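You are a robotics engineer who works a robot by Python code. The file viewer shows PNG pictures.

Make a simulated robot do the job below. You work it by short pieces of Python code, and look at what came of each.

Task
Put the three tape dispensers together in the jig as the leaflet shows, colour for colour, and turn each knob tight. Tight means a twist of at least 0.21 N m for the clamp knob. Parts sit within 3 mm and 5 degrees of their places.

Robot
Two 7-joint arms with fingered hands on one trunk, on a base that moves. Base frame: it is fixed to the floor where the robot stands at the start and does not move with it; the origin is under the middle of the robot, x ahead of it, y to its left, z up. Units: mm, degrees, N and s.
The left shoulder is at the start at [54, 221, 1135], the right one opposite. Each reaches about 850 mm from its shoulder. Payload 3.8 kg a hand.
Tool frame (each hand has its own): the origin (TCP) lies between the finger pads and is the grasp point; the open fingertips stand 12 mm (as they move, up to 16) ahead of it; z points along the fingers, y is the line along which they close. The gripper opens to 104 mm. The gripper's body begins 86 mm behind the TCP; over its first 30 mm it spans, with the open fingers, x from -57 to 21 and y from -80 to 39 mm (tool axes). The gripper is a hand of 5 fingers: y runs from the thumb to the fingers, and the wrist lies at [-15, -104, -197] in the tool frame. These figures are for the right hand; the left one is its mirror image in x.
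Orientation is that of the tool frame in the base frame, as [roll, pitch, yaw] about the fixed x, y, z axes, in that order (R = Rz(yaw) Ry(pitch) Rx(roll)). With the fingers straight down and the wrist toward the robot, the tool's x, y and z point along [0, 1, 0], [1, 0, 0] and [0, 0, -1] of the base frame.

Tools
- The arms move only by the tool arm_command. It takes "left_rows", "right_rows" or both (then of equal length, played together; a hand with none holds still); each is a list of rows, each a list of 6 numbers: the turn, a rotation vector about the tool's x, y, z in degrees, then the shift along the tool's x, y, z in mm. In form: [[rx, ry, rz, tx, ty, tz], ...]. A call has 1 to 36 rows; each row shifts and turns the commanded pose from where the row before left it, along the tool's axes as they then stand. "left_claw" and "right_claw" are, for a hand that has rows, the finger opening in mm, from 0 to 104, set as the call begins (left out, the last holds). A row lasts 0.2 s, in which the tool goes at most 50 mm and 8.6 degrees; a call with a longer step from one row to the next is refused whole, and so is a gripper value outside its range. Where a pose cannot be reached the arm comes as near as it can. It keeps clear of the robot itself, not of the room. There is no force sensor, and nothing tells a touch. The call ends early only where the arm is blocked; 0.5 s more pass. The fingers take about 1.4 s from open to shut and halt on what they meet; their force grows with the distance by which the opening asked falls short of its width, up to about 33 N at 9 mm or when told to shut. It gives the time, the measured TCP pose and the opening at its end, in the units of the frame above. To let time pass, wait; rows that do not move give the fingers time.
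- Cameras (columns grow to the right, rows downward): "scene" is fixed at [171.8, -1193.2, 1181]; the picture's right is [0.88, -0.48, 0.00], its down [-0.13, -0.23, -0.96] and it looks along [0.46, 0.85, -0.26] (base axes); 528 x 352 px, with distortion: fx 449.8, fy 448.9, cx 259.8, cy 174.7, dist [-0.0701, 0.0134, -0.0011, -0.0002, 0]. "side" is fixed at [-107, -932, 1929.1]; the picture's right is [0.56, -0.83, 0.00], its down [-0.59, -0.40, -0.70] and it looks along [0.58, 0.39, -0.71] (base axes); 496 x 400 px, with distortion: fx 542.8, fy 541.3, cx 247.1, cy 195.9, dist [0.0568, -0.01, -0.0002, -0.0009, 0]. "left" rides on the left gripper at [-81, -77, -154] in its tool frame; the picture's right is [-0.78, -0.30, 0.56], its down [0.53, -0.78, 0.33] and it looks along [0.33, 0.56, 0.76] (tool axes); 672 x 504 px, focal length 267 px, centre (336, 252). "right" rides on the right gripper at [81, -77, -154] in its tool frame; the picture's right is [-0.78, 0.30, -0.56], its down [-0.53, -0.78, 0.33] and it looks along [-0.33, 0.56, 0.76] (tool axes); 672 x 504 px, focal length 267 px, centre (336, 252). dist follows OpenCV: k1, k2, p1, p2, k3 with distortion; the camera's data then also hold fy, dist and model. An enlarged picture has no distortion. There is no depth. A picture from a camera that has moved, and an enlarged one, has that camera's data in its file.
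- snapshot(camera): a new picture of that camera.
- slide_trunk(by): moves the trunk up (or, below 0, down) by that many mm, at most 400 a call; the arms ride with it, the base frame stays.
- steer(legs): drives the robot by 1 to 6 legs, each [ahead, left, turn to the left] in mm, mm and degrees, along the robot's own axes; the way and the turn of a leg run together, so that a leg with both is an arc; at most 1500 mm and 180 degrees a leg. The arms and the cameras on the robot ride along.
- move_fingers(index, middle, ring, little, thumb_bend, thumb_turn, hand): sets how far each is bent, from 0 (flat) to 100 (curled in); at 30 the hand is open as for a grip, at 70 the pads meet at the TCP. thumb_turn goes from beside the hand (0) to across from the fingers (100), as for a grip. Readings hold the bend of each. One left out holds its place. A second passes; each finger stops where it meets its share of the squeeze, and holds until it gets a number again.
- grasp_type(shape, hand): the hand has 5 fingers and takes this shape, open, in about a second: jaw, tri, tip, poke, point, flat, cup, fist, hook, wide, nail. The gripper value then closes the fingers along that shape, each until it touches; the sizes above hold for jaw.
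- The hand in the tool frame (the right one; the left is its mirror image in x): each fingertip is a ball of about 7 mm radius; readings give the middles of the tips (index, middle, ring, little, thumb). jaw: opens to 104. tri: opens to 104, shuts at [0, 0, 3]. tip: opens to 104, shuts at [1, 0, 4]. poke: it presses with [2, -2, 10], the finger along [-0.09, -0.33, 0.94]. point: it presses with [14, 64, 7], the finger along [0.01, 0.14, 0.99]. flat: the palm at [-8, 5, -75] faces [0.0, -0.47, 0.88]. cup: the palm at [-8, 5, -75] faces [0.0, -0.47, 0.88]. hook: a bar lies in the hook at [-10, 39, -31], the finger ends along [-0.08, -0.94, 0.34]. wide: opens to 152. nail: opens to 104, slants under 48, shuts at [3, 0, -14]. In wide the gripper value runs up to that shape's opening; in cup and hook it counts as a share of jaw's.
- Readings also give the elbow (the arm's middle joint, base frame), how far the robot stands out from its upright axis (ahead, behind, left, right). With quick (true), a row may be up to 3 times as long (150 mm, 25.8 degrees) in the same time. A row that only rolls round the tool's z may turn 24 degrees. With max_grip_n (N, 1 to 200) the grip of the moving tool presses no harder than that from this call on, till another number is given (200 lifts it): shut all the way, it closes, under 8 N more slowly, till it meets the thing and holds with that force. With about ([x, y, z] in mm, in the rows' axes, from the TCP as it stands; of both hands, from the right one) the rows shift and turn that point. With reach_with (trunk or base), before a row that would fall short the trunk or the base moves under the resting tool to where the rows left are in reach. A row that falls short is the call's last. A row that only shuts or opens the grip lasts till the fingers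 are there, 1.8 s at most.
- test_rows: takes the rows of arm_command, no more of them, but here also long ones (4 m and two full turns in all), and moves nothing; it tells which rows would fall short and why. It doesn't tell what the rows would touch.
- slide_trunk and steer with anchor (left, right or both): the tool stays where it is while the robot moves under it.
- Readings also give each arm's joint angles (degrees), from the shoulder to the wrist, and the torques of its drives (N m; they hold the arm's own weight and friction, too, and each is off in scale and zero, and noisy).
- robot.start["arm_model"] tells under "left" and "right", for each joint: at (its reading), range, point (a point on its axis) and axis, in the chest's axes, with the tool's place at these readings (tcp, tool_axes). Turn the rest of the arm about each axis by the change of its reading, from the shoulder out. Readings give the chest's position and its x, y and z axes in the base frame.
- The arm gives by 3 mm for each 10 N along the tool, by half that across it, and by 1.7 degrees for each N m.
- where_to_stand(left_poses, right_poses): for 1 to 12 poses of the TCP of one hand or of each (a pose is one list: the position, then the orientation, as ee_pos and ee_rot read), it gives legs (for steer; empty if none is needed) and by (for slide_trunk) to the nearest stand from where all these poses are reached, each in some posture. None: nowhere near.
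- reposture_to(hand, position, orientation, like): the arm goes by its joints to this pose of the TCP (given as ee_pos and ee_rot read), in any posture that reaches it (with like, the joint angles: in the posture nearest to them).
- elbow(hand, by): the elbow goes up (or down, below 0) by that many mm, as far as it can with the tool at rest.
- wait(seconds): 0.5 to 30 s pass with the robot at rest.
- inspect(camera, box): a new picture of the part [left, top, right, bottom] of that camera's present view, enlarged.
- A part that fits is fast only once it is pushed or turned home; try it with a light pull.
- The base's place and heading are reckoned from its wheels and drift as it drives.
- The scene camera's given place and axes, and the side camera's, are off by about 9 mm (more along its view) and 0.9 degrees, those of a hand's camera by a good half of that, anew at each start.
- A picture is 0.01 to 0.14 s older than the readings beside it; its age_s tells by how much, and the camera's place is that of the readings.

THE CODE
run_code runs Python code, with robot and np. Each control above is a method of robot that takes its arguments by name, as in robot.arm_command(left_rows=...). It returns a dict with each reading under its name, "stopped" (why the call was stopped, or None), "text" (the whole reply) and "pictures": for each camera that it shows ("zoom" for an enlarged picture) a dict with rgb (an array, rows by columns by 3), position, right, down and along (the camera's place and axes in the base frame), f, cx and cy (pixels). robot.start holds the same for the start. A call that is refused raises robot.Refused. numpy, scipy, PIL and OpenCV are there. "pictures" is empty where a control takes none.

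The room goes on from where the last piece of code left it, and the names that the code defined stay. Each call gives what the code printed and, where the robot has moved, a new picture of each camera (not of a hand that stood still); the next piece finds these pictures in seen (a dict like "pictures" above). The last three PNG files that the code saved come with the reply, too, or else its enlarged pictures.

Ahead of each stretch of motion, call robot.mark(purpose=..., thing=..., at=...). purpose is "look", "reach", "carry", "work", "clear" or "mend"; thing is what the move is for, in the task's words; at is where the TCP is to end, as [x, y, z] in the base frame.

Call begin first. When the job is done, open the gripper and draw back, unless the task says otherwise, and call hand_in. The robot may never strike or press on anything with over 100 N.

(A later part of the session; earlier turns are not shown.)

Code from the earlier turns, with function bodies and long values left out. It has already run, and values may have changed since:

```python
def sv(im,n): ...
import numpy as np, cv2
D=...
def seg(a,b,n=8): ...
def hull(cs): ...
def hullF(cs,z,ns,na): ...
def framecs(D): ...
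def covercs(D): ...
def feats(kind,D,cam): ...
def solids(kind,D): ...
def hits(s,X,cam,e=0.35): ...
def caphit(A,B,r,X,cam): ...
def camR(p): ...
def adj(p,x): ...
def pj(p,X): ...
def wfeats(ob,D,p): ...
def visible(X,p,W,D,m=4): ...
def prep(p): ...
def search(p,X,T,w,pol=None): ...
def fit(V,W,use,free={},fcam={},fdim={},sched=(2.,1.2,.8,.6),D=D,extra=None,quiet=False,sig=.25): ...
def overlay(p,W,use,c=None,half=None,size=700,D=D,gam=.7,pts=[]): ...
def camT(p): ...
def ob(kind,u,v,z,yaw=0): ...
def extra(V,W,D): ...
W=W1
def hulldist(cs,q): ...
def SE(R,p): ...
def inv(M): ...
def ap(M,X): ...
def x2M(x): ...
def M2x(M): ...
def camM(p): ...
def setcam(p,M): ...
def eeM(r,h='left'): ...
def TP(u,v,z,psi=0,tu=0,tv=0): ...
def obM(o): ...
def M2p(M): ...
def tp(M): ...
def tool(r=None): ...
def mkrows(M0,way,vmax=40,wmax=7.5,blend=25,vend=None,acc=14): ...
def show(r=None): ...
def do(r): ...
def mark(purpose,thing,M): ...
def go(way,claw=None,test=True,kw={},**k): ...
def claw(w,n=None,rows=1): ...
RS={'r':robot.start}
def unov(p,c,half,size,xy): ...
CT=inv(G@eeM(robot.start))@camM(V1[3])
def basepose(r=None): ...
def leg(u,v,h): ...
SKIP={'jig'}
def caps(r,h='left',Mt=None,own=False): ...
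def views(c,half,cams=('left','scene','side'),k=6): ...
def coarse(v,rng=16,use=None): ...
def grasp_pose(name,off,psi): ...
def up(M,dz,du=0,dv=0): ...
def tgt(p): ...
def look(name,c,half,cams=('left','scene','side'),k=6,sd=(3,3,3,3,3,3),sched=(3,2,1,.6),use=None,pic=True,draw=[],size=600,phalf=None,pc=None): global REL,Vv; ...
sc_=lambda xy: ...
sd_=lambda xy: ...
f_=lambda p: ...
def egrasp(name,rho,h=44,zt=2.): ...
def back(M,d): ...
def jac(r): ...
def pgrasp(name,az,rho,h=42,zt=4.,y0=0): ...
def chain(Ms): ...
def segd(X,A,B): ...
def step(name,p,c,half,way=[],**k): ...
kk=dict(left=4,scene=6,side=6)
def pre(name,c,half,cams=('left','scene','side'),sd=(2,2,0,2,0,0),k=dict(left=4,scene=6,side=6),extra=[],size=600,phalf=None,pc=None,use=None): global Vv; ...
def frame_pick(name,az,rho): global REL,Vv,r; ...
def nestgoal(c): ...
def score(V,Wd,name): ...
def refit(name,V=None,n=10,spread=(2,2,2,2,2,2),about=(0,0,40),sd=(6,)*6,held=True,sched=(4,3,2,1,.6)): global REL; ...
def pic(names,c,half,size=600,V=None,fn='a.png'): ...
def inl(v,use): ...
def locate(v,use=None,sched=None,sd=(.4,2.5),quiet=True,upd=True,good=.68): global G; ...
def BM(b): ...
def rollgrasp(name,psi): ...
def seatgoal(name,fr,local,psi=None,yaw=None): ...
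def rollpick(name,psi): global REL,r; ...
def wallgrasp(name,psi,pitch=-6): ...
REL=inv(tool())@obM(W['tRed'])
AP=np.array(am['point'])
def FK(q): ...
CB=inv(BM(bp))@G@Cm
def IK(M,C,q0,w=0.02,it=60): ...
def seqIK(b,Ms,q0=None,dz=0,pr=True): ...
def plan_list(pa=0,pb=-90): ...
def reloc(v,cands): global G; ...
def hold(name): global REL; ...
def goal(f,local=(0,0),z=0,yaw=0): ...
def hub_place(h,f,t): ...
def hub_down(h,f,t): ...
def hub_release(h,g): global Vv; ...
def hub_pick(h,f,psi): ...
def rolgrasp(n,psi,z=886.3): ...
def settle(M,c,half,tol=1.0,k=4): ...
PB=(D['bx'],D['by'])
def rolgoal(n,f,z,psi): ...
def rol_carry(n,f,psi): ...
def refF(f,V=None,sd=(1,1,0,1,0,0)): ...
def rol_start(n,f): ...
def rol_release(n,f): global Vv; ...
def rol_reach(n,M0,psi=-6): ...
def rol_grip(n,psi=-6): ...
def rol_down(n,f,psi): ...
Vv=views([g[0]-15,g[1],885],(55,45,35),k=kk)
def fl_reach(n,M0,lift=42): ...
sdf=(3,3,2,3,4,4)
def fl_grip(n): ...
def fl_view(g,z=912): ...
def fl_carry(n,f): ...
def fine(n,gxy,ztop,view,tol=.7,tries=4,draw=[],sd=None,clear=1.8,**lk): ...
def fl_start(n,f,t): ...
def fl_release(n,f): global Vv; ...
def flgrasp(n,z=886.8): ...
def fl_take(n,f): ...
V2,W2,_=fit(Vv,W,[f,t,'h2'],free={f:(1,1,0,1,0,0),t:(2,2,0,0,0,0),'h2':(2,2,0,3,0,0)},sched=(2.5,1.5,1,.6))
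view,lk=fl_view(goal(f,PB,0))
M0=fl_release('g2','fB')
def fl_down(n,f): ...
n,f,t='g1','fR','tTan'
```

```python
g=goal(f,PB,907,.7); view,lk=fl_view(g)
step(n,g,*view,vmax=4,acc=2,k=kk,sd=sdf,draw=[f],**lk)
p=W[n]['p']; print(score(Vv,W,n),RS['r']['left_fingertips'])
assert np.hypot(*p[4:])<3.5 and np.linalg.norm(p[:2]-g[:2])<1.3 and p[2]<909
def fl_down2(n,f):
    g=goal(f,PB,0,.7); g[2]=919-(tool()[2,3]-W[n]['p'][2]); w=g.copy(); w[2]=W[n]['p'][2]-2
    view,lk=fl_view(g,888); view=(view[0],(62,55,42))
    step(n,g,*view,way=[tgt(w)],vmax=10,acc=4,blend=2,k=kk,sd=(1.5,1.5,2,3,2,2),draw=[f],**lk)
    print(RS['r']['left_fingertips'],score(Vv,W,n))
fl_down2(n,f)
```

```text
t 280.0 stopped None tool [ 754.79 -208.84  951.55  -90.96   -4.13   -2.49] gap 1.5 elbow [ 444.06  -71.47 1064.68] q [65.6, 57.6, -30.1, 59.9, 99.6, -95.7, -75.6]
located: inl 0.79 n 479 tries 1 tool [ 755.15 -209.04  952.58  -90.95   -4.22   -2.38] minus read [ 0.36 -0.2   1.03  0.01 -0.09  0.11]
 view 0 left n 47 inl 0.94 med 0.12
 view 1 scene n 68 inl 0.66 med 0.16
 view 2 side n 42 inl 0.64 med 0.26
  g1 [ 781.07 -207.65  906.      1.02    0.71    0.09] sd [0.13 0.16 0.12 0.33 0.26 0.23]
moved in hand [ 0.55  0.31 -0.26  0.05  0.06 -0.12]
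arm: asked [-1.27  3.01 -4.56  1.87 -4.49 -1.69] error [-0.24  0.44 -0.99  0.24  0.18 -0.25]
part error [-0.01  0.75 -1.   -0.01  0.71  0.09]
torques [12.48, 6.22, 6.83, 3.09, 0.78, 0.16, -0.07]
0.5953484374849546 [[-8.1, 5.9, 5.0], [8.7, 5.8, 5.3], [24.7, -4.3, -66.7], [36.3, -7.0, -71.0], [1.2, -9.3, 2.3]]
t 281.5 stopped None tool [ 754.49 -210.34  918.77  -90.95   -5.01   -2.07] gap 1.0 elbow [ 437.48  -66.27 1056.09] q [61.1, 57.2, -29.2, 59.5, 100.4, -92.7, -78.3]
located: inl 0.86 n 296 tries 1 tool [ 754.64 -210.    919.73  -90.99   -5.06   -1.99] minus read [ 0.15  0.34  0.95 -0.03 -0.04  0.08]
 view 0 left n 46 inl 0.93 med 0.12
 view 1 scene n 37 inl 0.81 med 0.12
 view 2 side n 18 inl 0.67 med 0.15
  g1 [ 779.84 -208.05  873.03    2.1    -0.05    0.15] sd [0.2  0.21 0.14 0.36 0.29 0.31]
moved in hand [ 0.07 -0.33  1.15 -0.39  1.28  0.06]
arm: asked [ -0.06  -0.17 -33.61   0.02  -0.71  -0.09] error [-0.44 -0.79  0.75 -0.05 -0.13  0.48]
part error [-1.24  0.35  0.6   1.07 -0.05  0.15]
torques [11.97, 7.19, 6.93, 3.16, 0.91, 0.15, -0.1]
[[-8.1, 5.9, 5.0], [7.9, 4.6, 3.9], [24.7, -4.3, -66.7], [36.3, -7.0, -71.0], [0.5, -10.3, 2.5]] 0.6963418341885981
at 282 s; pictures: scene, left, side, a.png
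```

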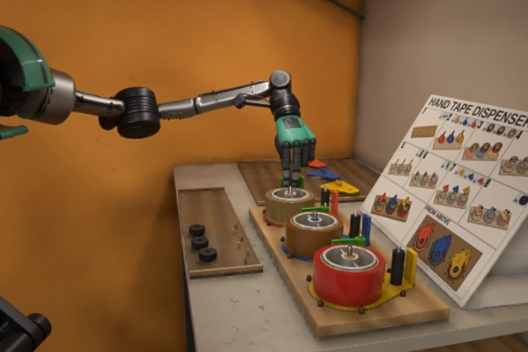

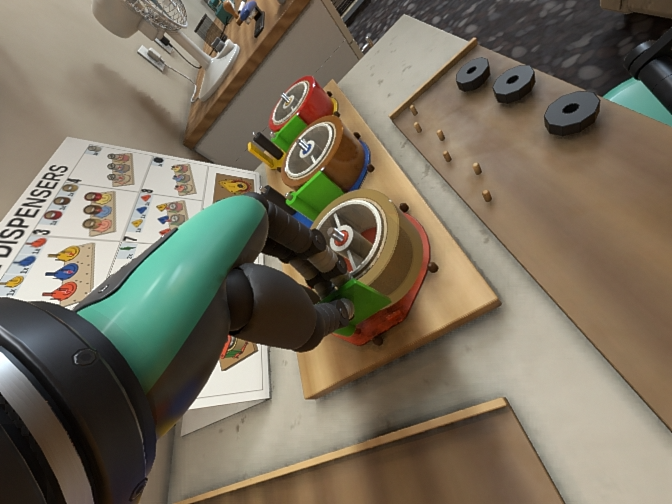

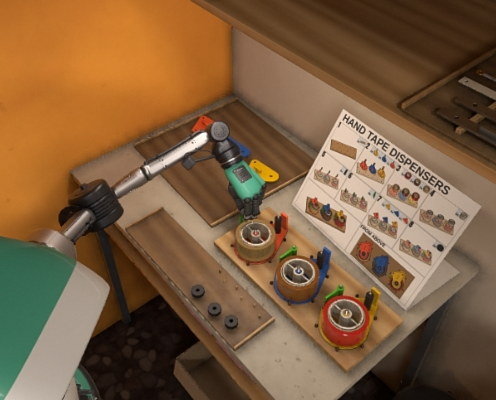

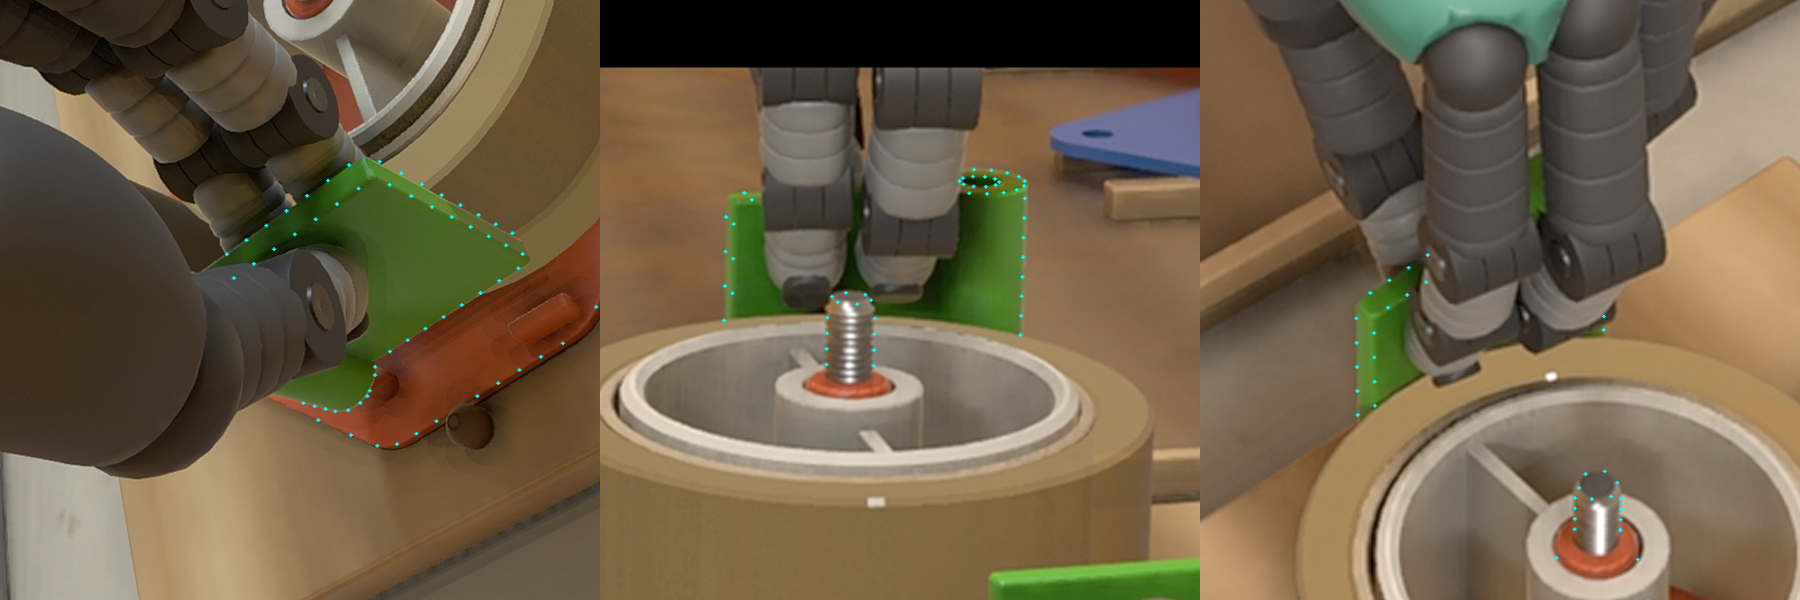

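```python
M0=fl_release('g1','fR')
FIN=np.array([(D['fin0']+D['fin1'])/2,D['finy'],0])
def cvgrasp(n,dz=15.2):
    o=W[n]['p']; c=ap(obM(W[n]),FIN+[-0.3,-1.0,dz]); return TP(c[0],c[1],c[2],o[3]-90)
L=[]
for c,f in(('cY','fY'),('cB','fB'),('cR','fR')):
    Mg=cvgrasp(c); b=ap(obM(W[f]),FIN)
    L+=[(c+'^',up(Mg,70,-15,-15)),(c,Mg),(c+'^',up(Mg,95,-10,-10)),(f+'^',TP(b[0],b[1],955,-91)),(f,TP(b[0],b[1],922,-91))]
for b in[(185,-250,-33),(205,-262,-27)]:
    print(b, ap(BM(b)@CB,AP[1]),'hand rides to',tp(BM(b)@inv(BM(basepose()))@tool())); seqIK(b,L)
```

```text
t 283.0 stopped None tool [ 754.56 -209.72  920.03  -90.99   -5.06   -1.99] gap 13.9 elbow [ 437.9   -65.61 1057.34] q [61.1, 57.3, -29.2, 59.6, 100.4, -92.7, -78.3]
 view 0 left n 93 inl 0.90 med 0.10
 view 1 scene n 103 inl 0.75 med 0.16
 view 2 side n 85 inl 0.82 med 0.15
  g1 [ 780.59 -208.07  856.13    2.03    0.07   -0.6 ] sd [0.26 0.25 0.18 0.38 0.29 0.3 ]
  fR [ 741.04 -263.29  853.21    0.54    0.      0.  ] sd [0.09 0.15 0.12]
  cam 0 [0.01 0.01 0.01 0.25 0.07 0.33] sd [0.09 0.09 0.09 0.38 0.4  0.49]
0.7023952606332704
(185, -250, -33) [ 349.24  -92.84 1138.56] hand rides to [ 882.65 -193.23  920.03 -104.4    -5.38   -0.77]
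cY^    err   0.0 q [ 30  87 -20  93  64 -61  41] marg  51 j4 elbow [ 538  131 1124] sw 471
cY     err   0.0 q [ 27  82 -24  86  60 -53  39] marg  58 j4 elbow [ 542  124 1095] sw 494
cY^    err   0.0 q [ 32  86 -18  91  65 -66  37] marg  49 j6 elbow [ 540  129 1121] sw 476
fY^    err   0.0 q [ 78  17 -43  58  69 -78 -32] marg  37 j6 elbow [ 615 -188 1058] sw 572
fY     err   0.0 q [ 75  17 -43  58  68 -75 -33] marg  40 j6 elbow [ 611 -185 1044] sw 572
cB^    err   0.0 q [ 26 107 -37  82  98 -38  19] marg  40 j2 elbow [ 508  144 1209] sw 508
cB     err   0.0 q [ 23  96 -36  73  93 -35  15] marg  51 j2 elbow [ 526  141 1158] sw 534
cB^    err   0.0 q [ 25 107 -34  80 100 -41  16] marg  40 j2 elbow [ 507  143 1215] sw 515
fB^    err   0.0 q [ 63  41 -33  86  78 -84 -30] marg  31 j6 elbow [ 616  -52 1024] sw 493
fB     err   0.0 q [ 59  42 -34  86  77 -81 -32] marg  34 j6 elbow [ 610  -47 1012] sw 494
cR^    err   0.0 q [ 30 102 -43  56 122 -43 -17] marg  42 j5 elbow [ 513  147 1182] sw 576
cR     err   0.0 q [ 33  86 -37  41 112 -44 -25] marg  39 j4 elbow [ 539  130 1116] sw 602
cR^    err   0.0 q [ 29 101 -36  52 118 -48 -17] marg  46 j5 elbow [ 517  145 1181] sw 583
fR^    err   0.0 q [ 47  69 -25  98  99 -78 -40] marg  37 j6 elbow [ 574   82 1065] sw 452
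fR     err   0.0 q [ 43  70 -26  98  99 -74 -42] marg  41 j6 elbow [ 569   85 1059] sw 453
(205, -262, -27) [ 351.92  -88.54 1138.56] hand rides to [ 892.89 -132.62  920.03  -98.4    -5.27   -1.32]
cY^    err   0.0 q [ 44  77 -29  94  58 -68  38] marg  47 j6 elbow [ 541  131 1088] sw 468
cY     err   0.0 q [ 39  74 -31  87  55 -58  37] marg  57 j4 elbow [ 541  125 1069] sw 491
cY^    err   0.0 q [ 47  76 -28  92  59 -71  35] marg  44 j6 elbow [ 545  127 1089] sw 473
fY^    err   0.0 q [ 80  12 -48  57  72 -77 -31] marg  35 j2 elbow [ 620 -183 1064] sw 573
fY     err   0.0 q [ 77  12 -49  57  71 -74 -32] marg  35 j2 elbow [ 616 -180 1049] sw 573
cB^    err   0.0 q [ 29  96 -27  83  84 -48  20] marg  51 j2 elbow [ 503  162 1162] sw 504
cB     err   0.0 q [ 27  86 -28  75  79 -44  16] marg  61 j2 elbow [ 516  153 1114] sw 530
cB^    err   0.0 q [ 29  94 -22  81  84 -53  18] marg  53 j2 elbow [ 505  161 1159] sw 511
fB^    err   0.0 q [ 65  36 -38  87  77 -84 -29] marg  31 j6 elbow [ 619  -51 1022] sw 493
fB     err   0.0 q [ 62  36 -38  86  76 -81 -31] marg  34 j6 elbow [ 612  -46 1009] sw 493
cR^    err   0.0 q [ 24  94 -24  58 105 -48 -12] marg  53 j2 elbow [ 507  160 1154] sw 571
cR     err   0.0 q [ 34  77 -17  44  88 -52 -21] marg  42 j4 elbow [ 532  136 1082] sw 598
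cR^    err   0.0 q [ 26  89 -13  55  94 -57 -12] marg  53 j4 elbow [ 513  157 1136] sw 578
fR^    err   0.0 q [ 50  59 -25  99  93 -84 -39] marg  31 j6 elbow [ 576   71 1036] sw 450
fR     err   0.0 q [ 46  59 -25  98  92 -80 -41] marg  35 j6 elbow [ 569   75 1027] sw 450
at 283 s; pictures: scene, left, side, b.png
```

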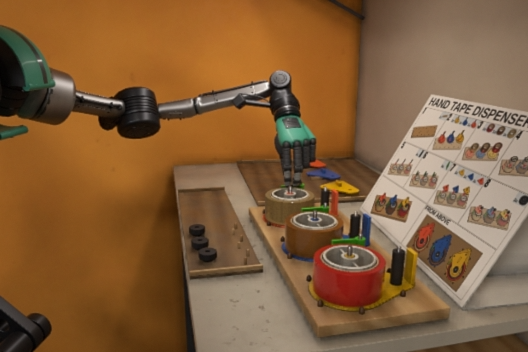

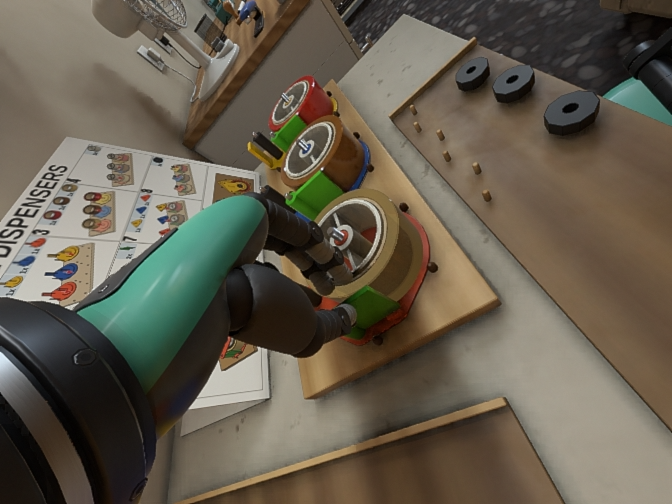

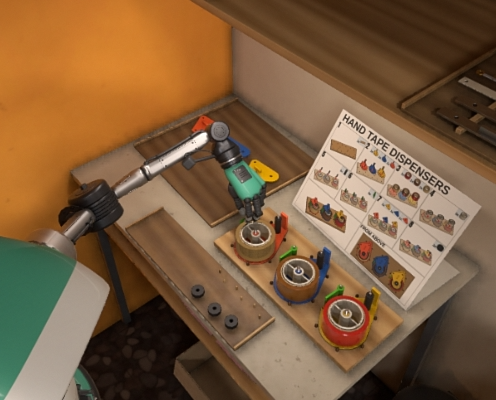

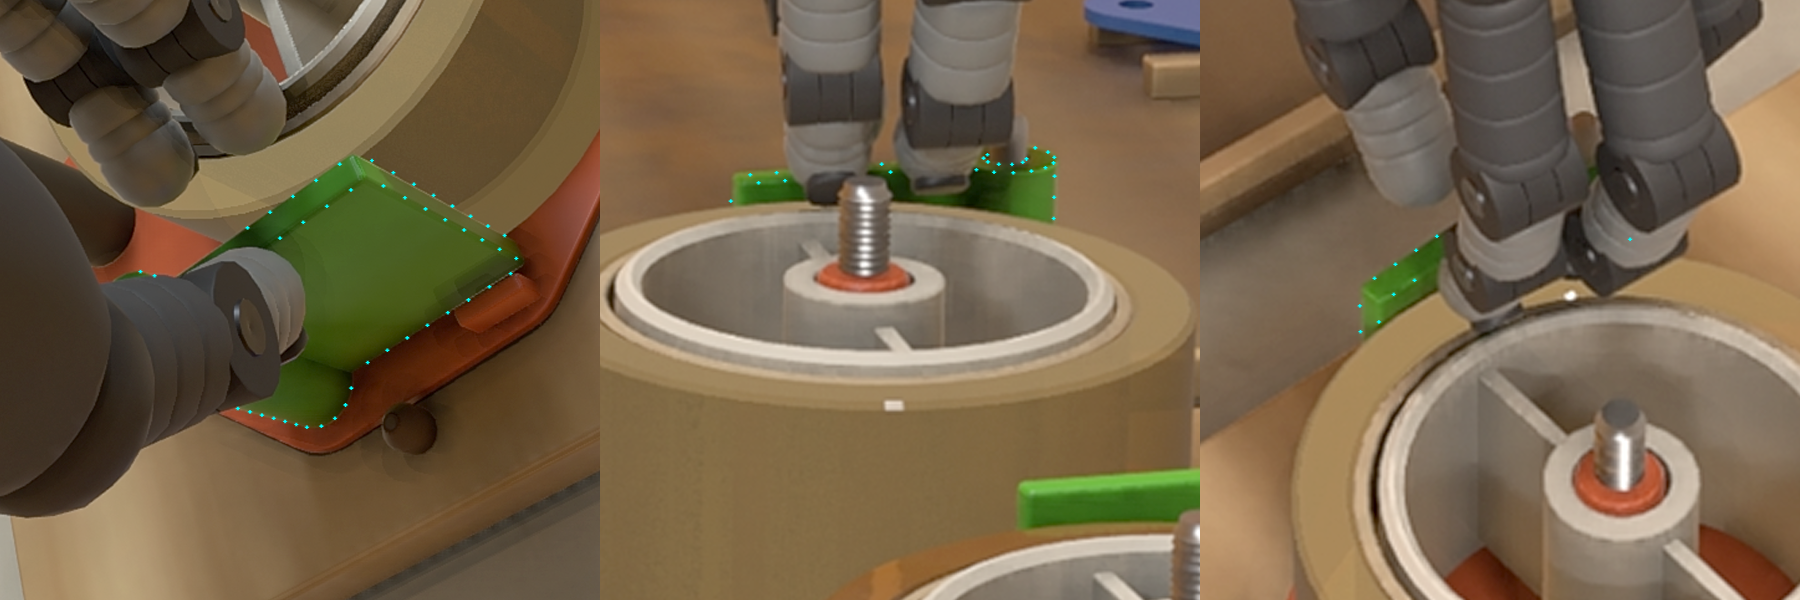

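```python
go([up(M0,50,0,4)],vmax=30,acc=14)
Mg=cvgrasp('cY'); mark('reach','yellow cover',Mg)
lg=leg(197,-253,-30); print(lg)
do(robot.steer(legs=[lg]))
print(basepose())
v=views([770,-340,880],(110,170,40),cams=('left',),k=3)[0]; locate(coarse(v))
print(basepose(), ap(BM(basepose())@CB,AP[1]))
sv(overlay(setcam(v,tool()@CT),W,['fR','tTan','tBrown','fB','jig','g1','r1','h1'],size=1000),'a.png')
```

```text
t 284.2 stopped None tool [ 754.81 -206.4   969.64  -90.99   -5.06   -1.99] gap 13.9 elbow [ 446.43  -71.32 1072.4 ] q [66.7, 57.5, -28.6, 59.7, 99.4, -97.7, -74.6]
[25.1, 203.2, -10.4]
t 286.0 stopped None tool [ 889.1  -155.64  970.52 -100.78   -5.24   -1.09] gap 13.9 elbow [ 605.83   34.15 1072.  ] q [66.7, 57.5, -28.6, 59.7, 99.4, -97.7, -74.6]
[ 199.58 -263.26  -29.29]
coarse [10.73  2.    2.   -0.4 ] median score 5.18
located: inl 0.67 n 1464 tries 9 tool [ 889.6  -153.89  969.58 -101.07   -5.46   -1.14] minus read [ 0.51  1.75 -0.93 -0.28 -0.22 -0.05]
[ 200.88 -261.81  -29.57] [ 355.42  -95.11 1138.56]
at 286 s; pictures: scene, right, left, side, a.png
```

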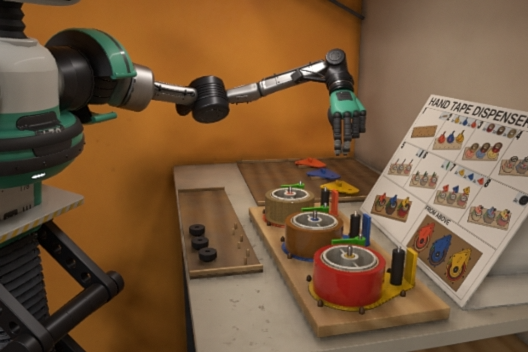

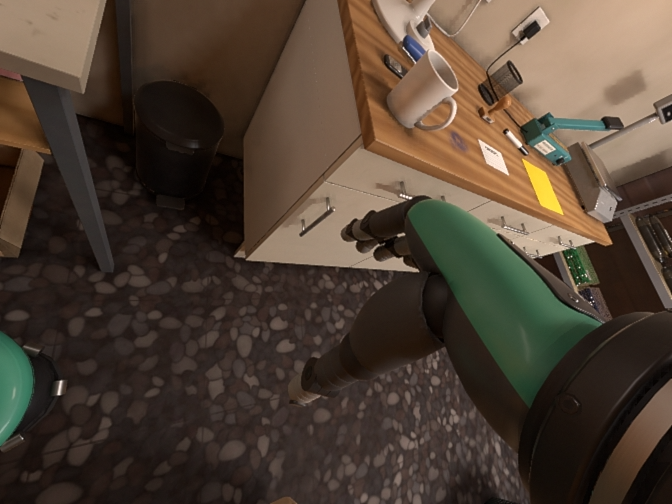

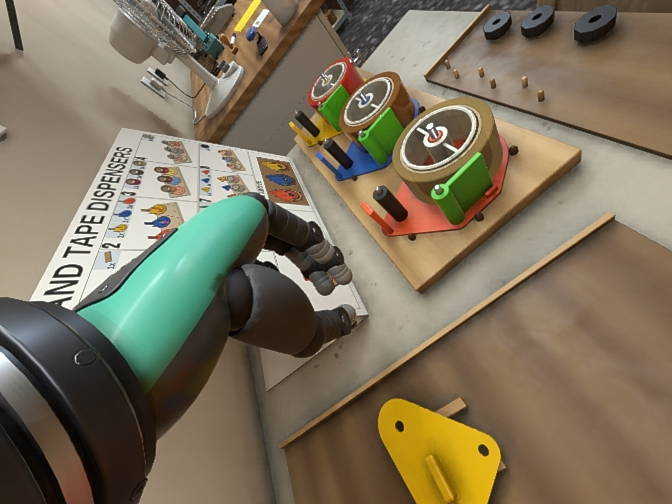

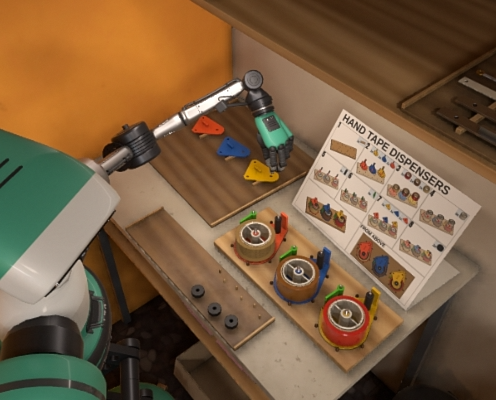

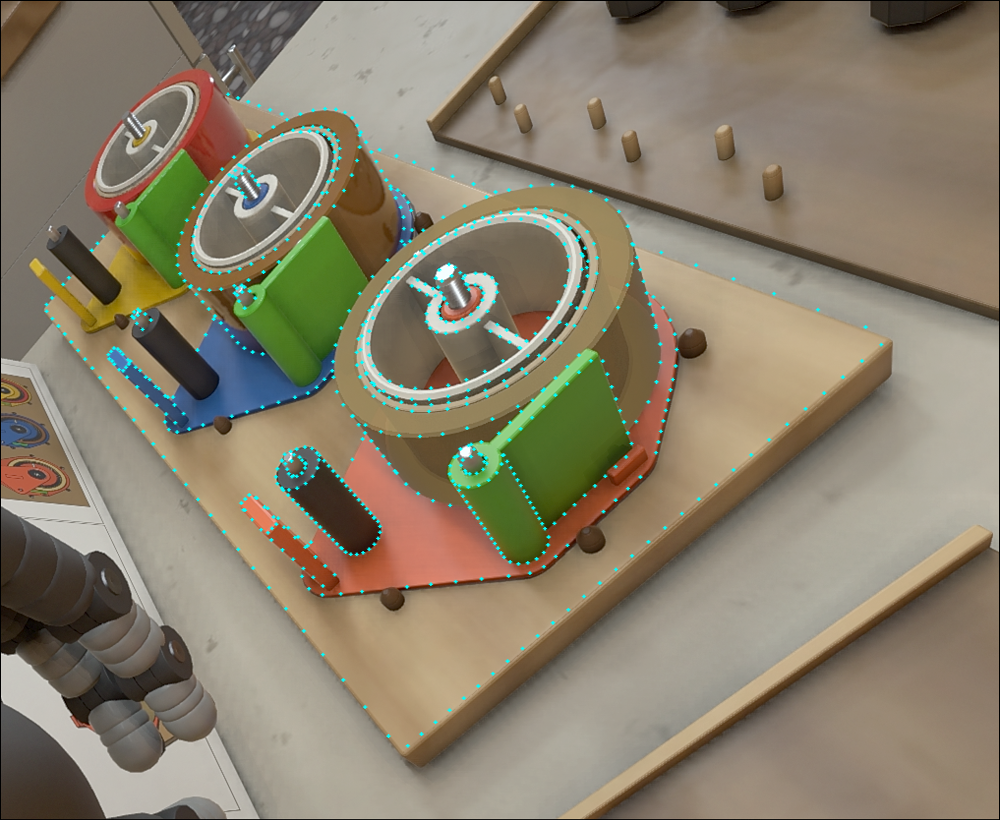

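```python
def cv_look_pre(n):
    c=ap(obM(W[n]),FIN); 
    pre(n,c+[-5,0,8],(62,72,22),sd=(2,2,1,2,1,1),pc=c+[0,0,8],phalf=68)
Mg=cvgrasp('cY'); print(tp(Mg), chain([up(Mg,45,-8,-15),up(Mg,18),Mg]))
go([up(Mg,48,-6,-12),up(Mg,18)],claw=24,vmax=45,blend=18)
cv_look_pre('cY'); print(RS['r']['left_fingertips'])
```

```text
[935.62 -48.29 861.05  -2.39   0.     0.  ] every row is in reach
t 290.3 stopped None tool [934.99 -47.   878.48  -2.37  -0.15  -0.15] gap 24.1 elbow [ 540.35  131.73 1090.23] q [34.0, 79.9, -27.0, 89.4, 59.1, -57.3, 38.1]
located: inl 0.96 n 116 tries 1 tool [935.23 -48.68 878.96  -2.34  -0.25  -0.24] minus read [ 0.24 -1.68  0.49  0.03 -0.1  -0.08]
 view 0 left n 111 inl 0.95 med 0.08
 view 1 scene n 116 inl 0.90 med 0.04
 view 2 side n 117 inl 0.91 med 0.03
  cY [949.22 -89.61 845.99  87.6   -0.03   0.01] sd [0.09 0.08 0.08 0.12 0.09 0.1 ]
[[-7.8, 18.5, 4.7], [8.9, 18.7, 4.5], [24.1, -7.2, -56.5], [35.6, -8.0, -62.3], [0.7, -20.5, 3.1]]
at 290 s; pictures: scene, left, side, a.png
```

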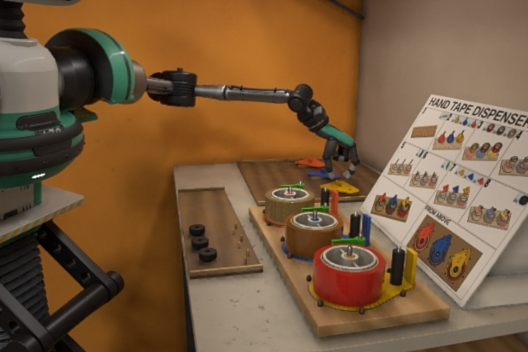

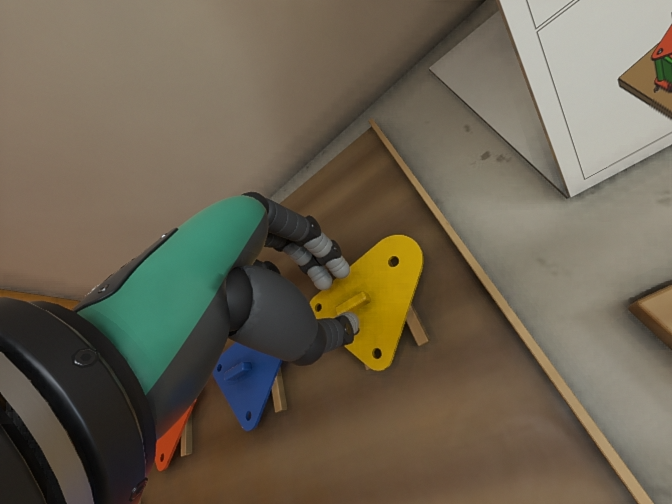

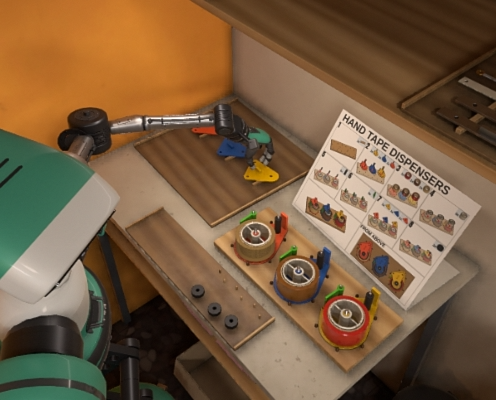

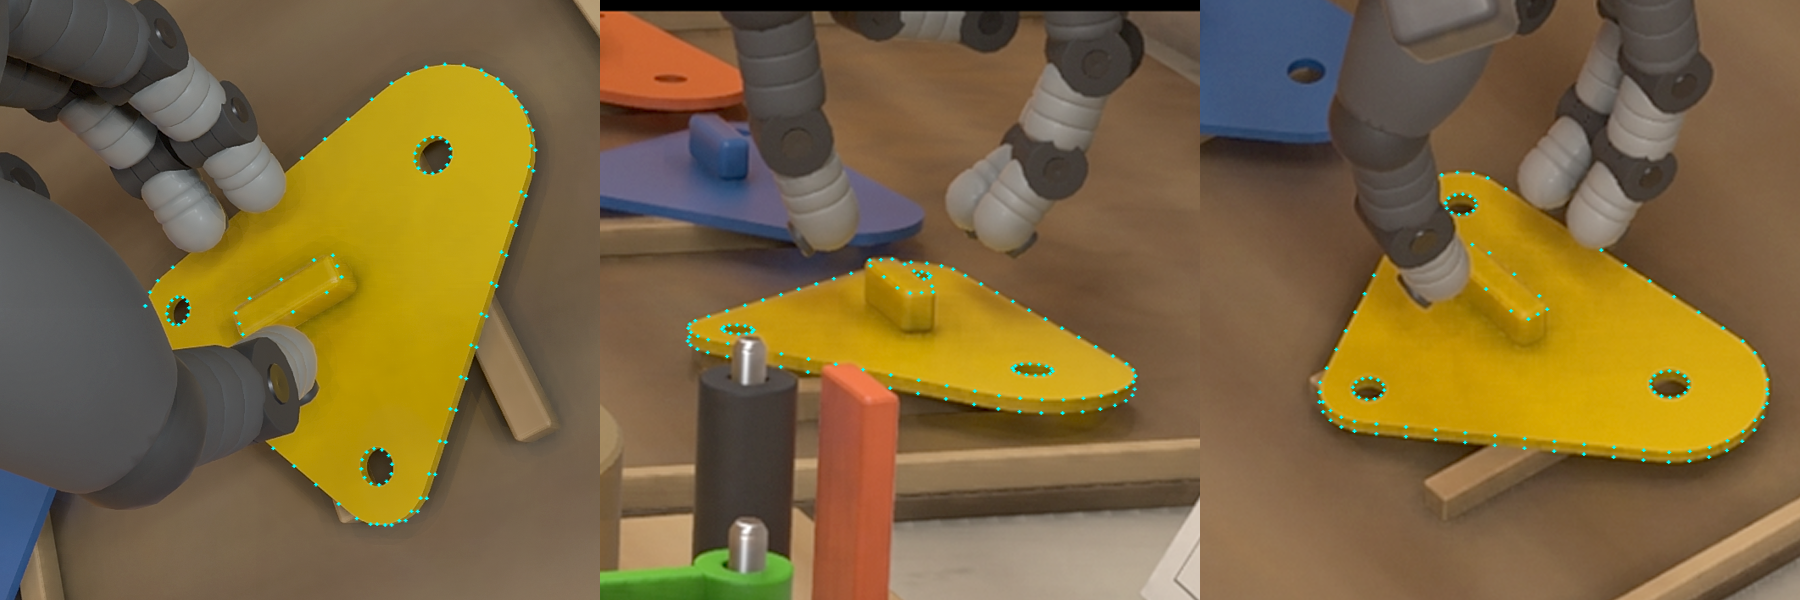

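```python
sdc=(3,3,3,3,3,3)
def cv_grip(n):
    Mg=cvgrasp(n,14.8); c=ap(obM(W[n]),FIN)
    go([up(Mg,9),Mg],vmax=8,acc=4,blend=3)
    v=views(c+[-5,0,8],(62,72,22),cams=('left',),k=4)[0]; locate(v); e=Mg[:3,3]-tool()[:3,3]; print('off',e)
    if np.linalg.norm(e[:2])>2.2 or e[2]<-0.9:
        go([Mg],vmax=6,acc=4); v=views(c+[-5,0,8],(62,72,22),cams=('left',),k=4)[0]; locate(v); print('off',Mg[:3,3]-tool()[:3,3])
    claw(0,9); hold(n)
    look(n,c+[-5,0,8],(62,72,22),k=kk,sd=sdc,pc=c+[0,0,8],phalf=40,pic=True,use=[k for k in W if k not in SKIP]) if False else None
    return c
def lookc(n,c,half=(62,72,25),ph=68,draw=[],sd=sdc):
    """held cover over the tray: few fixed things are in view, so the fixed cameras anchor it"""
    global Vv,REL
    W[n]=dict(W[n],p=M2p(tool()@REL)); Vv=views(c,half,k=kk)
    V2,W2,_=fit(Vv,W,[n],free={n:sd},fcam={0:(.15,.15,.15,1.2,1.2,1.2)},sched=(3,2,1,.6)); W[n]=W2[n]; Vv=V2
    Mt=camM(V2[0])@inv(CT); R2=inv(Mt)@obM(W[n]); print('moved in hand',M2x(inv(REL)@R2),'tool',tp(Mt),'score',score(V2,W,n)); REL=R2
    pic([n]+draw,c,ph,V=V2); return score(V2,W,n)
n='cY'; c=cv_grip(n)
lookc(n,c+[-5,0,8],ph=40); print(RS['r']['left_fingertips'])
import shutil; shutil.copy('a.png','b.png')
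mark('carry','yellow cover',tgt(goal('fY',z=907.5)))
go([up(tool(),16)],vmax=12,acc=5)
lookc(n,c+[-5,0,22]); print(RS['r']['left_fingertips'])
```

```text
t 291.7 stopped None tool [937.27 -47.83 863.46  -2.14  -0.33   0.16] gap 24.2 elbow [ 544.47  130.16 1085.64] q [36.2, 79.5, -31.1, 88.1, 59.1, -55.4, 38.3]
located: inl 0.89 n 113 tries 1 tool [936.36 -48.64 862.47  -2.27  -0.2    0.27] minus read [-0.91 -0.81 -0.99 -0.13  0.13  0.11]
off [-0.78  0.35 -1.7 ]
t 292.3 stopped None tool [933.93 -47.77 861.37  -2.27   0.19   0.06] gap 25.8 elbow [ 544.35  126.49 1089.5 ] q [35.9, 79.8, -31.2, 88.5, 58.5, -55.2, 38.9]
located: inl 0.85 n 117 tries 1 tool [935.5  -48.46 862.2   -2.3    0.15  -0.08] minus read [ 1.57 -0.7   0.83 -0.04 -0.04 -0.14]
off [ 0.08  0.17 -1.44]
t 293.0 stopped None tool [937.11 -49.78 859.9   -2.7    0.14  -0.38] gap 19.1 elbow [ 542.9   129.82 1089.78] q [35.4, 80.2, -31.2, 88.9, 58.7, -54.3, 39.0]
 view 0 left n 93 inl 0.80 med 0.08
 view 1 scene n 96 inl 0.90 med 0.05
 view 2 side n 98 inl 0.85 med 0.04
  cY [952.16 -90.36 845.96  87.49  -0.07   0.07] sd [0.13 0.16 0.11 0.2  0.14 0.15]
  cam 0 [-0.06 -0.01 -0.    0.18  1.24 -0.23] sd [0.14 0.14 0.13 0.47 0.49 0.52]
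moved in hand [ 0.02  0.06 -0.15 -1.2  -4.25  0.36] tool [935.84 -49.16 859.54  -2.66   0.16  -0.34] score 0.8090926710922044
[[-7.4, 13.0, 3.1], [8.6, 12.9, 2.4], [25.2, -7.1, -60.0], [35.9, -8.5, -65.6], [-1.2, -8.9, 1.6]]
t 294.1 stopped None tool [936.13 -48.17 875.7   -2.9    0.15  -0.18] gap 9.7 elbow [ 545.87  128.48 1092.88] q [36.4, 80.9, -30.4, 89.5, 59.9, -56.2, 38.1]
 view 0 left n 91 inl 0.88 med 0.12
 view 1 scene n 98 inl 0.27 med 0.36
 view 2 side n 100 inl 0.32 med 0.35
  cY [953.04 -87.95 859.92  89.58  -1.81   2.15] sd [0.24 0.25 0.2  0.27 0.23 0.35]
  cam 0 [-0.04 -0.01  0.01 -0.81  0.86 -0.7 ] sd [0.14 0.14 0.14 0.49 0.5  0.47]
moved in hand [ 1.84  1.8   2.3   0.58 -1.64 -2.83] tool [935.26 -47.18 876.4   -2.88   0.17  -0.16] score 0.394190049982252
[[-7.9, 11.7, 2.4], [9.8, 10.2, 3.1], [25.1, -3.9, -65.2], [36.4, -6.9, -70.5], [-1.6, -7.8, 1.2]]
at 294 s; pictures: scene, left, side, b.png, a.png
```

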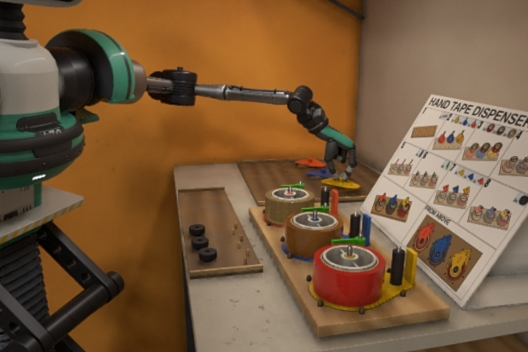

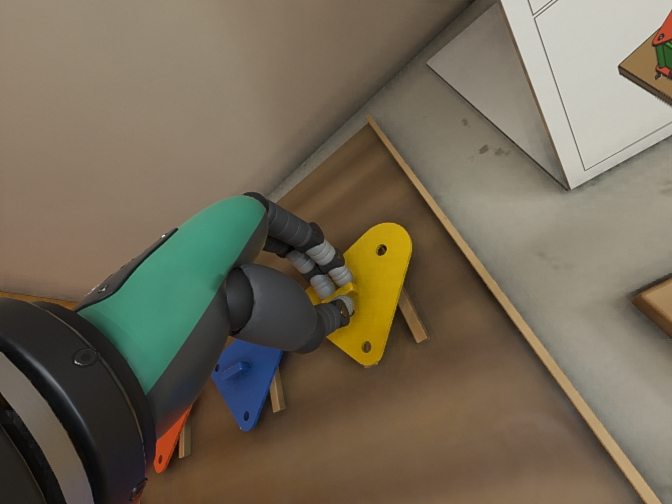

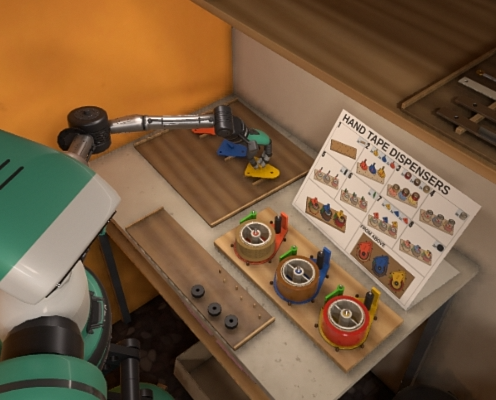

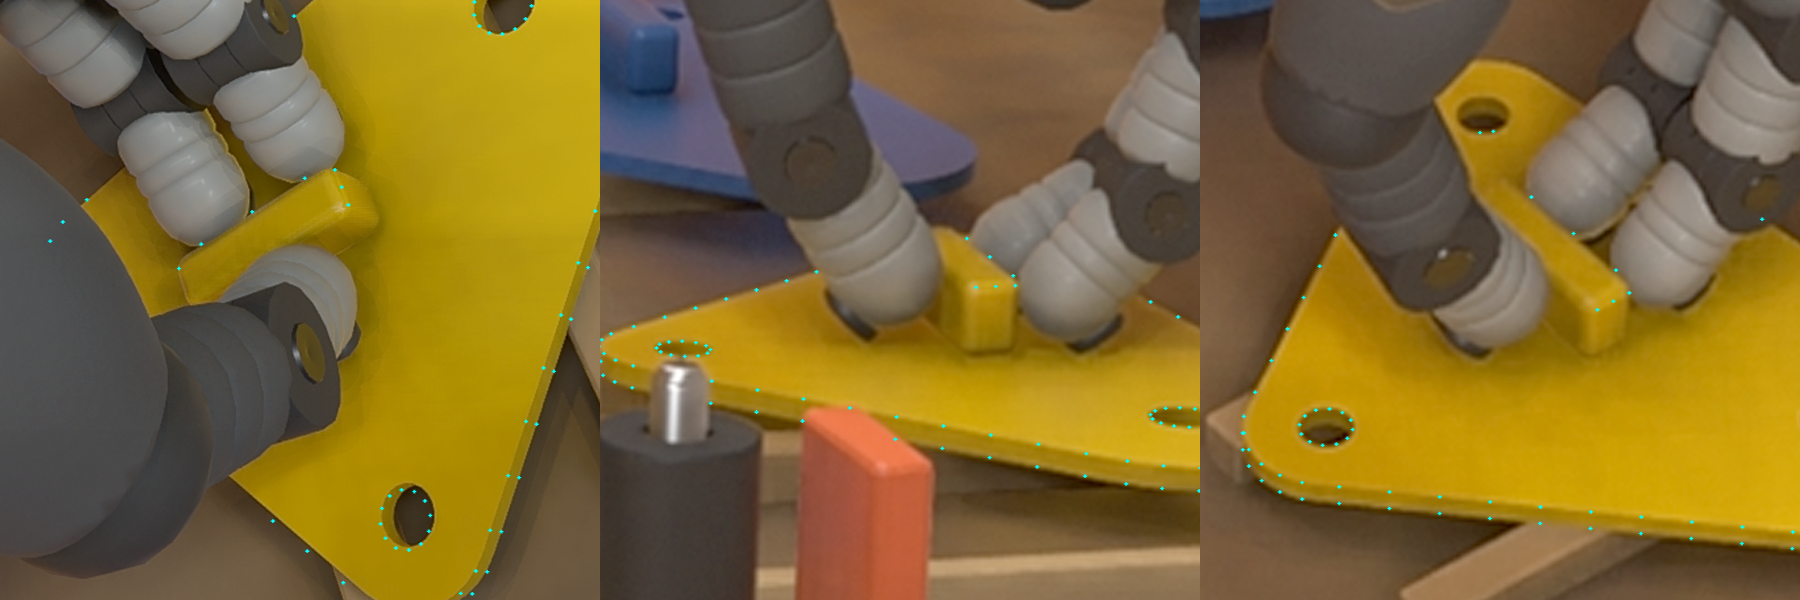

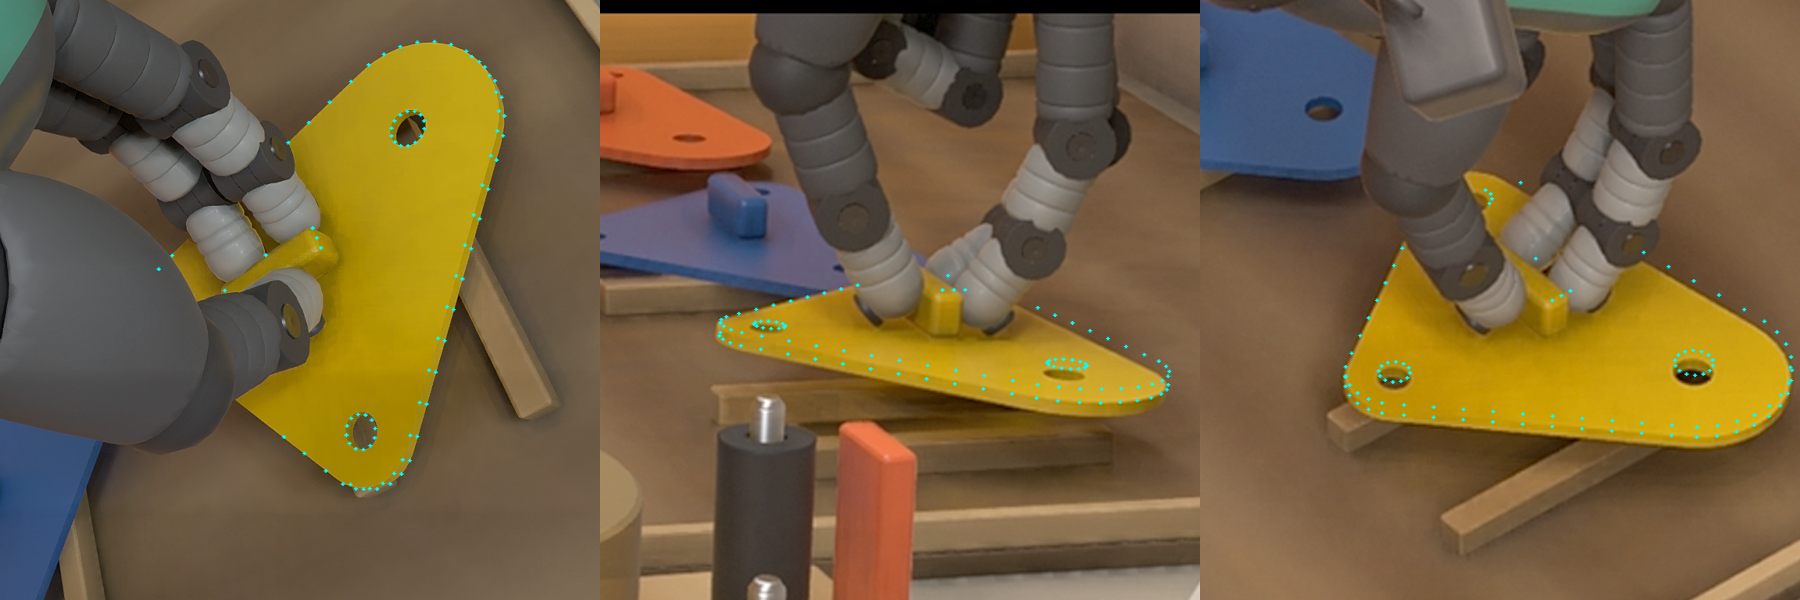

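```python
W[n]['p'][2]-=2.5; W[n]['p'][4]=0; hold(n)
lookc(n,c+[-5,0,22],sd=(4,4,4,4,4,4)); lookc(n,c+[-5,0,22],sd=(4,4,4,4,4,4))
print('fin in tool',ap(REL,FIN+[0,0,D['finh']]))
```

```text
view 0 left n 89 inl 0.94 med 0.07
 view 1 scene n 98 inl 0.92 med 0.04
 view 2 side n 99 inl 0.90 med 0.05
  cY [952.45 -88.17 857.54  90.49  -0.22   2.93] sd [0.13 0.16 0.11 0.18 0.14 0.13]
  cam 0 [-0.1   0.04  0.02  0.65  1.76 -0.02] sd [0.14 0.13 0.13 0.46 0.49 0.4 ]
moved in hand [ 0.69  0.24  0.88 -0.8  -1.24  1.27] tool [934.27 -47.59 874.64  -2.88   0.16  -0.07] score 0.8413787596187792
 view 0 left n 89 inl 0.96 med 0.07
 view 1 scene n 98 inl 0.90 med 0.05
 view 2 side n 99 inl 0.91 med 0.04
  cY [952.45 -88.17 857.54  90.49  -0.23   2.94] sd [0.13 0.16 0.11 0.18 0.14 0.13]
  cam 0 [-0.1   0.04  0.02  0.67  1.75  0.03] sd [0.14 0.13 0.13 0.46 0.49 0.4 ]
moved in hand [ 0.    0.   -0.   -0.    0.03  0.04] tool [934.3  -47.58 874.6   -2.88   0.16  -0.07] score 0.8407249976336567
fin in tool [0.43 2.13 2.83]
at 294 s; pictures: a.png
```

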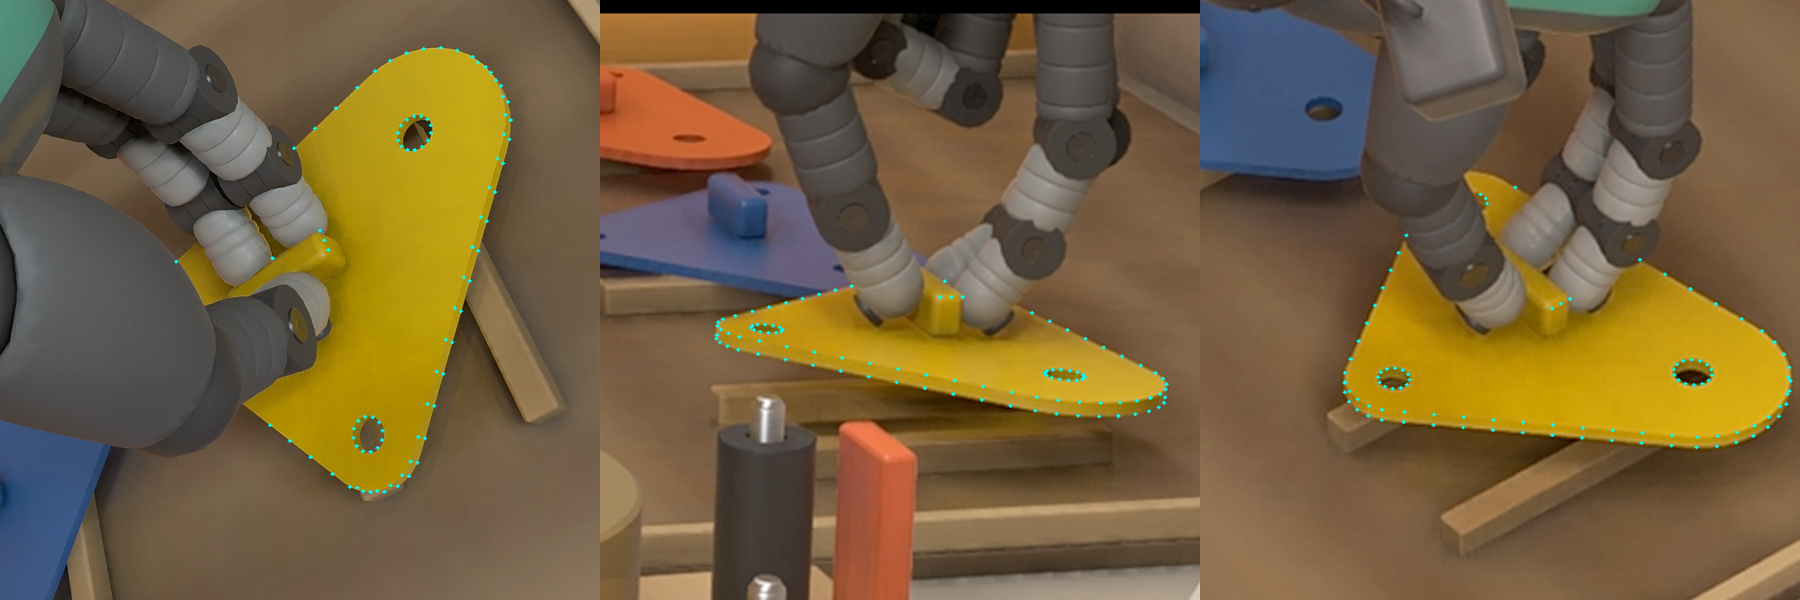

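```python
do(robot.wait(seconds=1.5))
lookc(n,c+[-5,0,22],sd=(4,4,4,4,4,4))
print('fin in tool',ap(REL,FIN+[0,0,D['finh']]),RS['r']['left_fingertips'])
```

```text
t 295.6 stopped None tool [936.13 -48.17 875.5   -2.9    0.15  -0.18] gap 8.5 elbow [ 545.87  128.48 1092.88] q [36.3, 80.9, -30.4, 89.5, 59.9, -56.2, 38.1]
 view 0 left n 90 inl 0.93 med 0.07
 view 1 scene n 99 inl 0.91 med 0.03
 view 2 side n 99 inl 0.94 med 0.04
  cY [953.35 -87.94 856.07  91.2    1.31   2.96] sd [0.13 0.16 0.11 0.17 0.14 0.13]
  cam 0 [-0.07  0.03 -0.03  0.77  1.17 -0.15] sd [0.14 0.13 0.13 0.46 0.49 0.4 ]
moved in hand [ 0.05 -1.57  0.72  0.73 -0.57 -1.57] tool [934.69 -48.09 874.69  -2.85   0.13  -0.12] score 0.8552541864309533
fin in tool [0.57 2.16 3.27] [[-8.1, 10.9, 4.3], [9.8, 10.2, 3.1], [25.1, -3.9, -65.2], [36.4, -6.9, -70.5], [-1.6, -7.8, 1.2]]
at 296 s; pictures: scene, side, a.png
```

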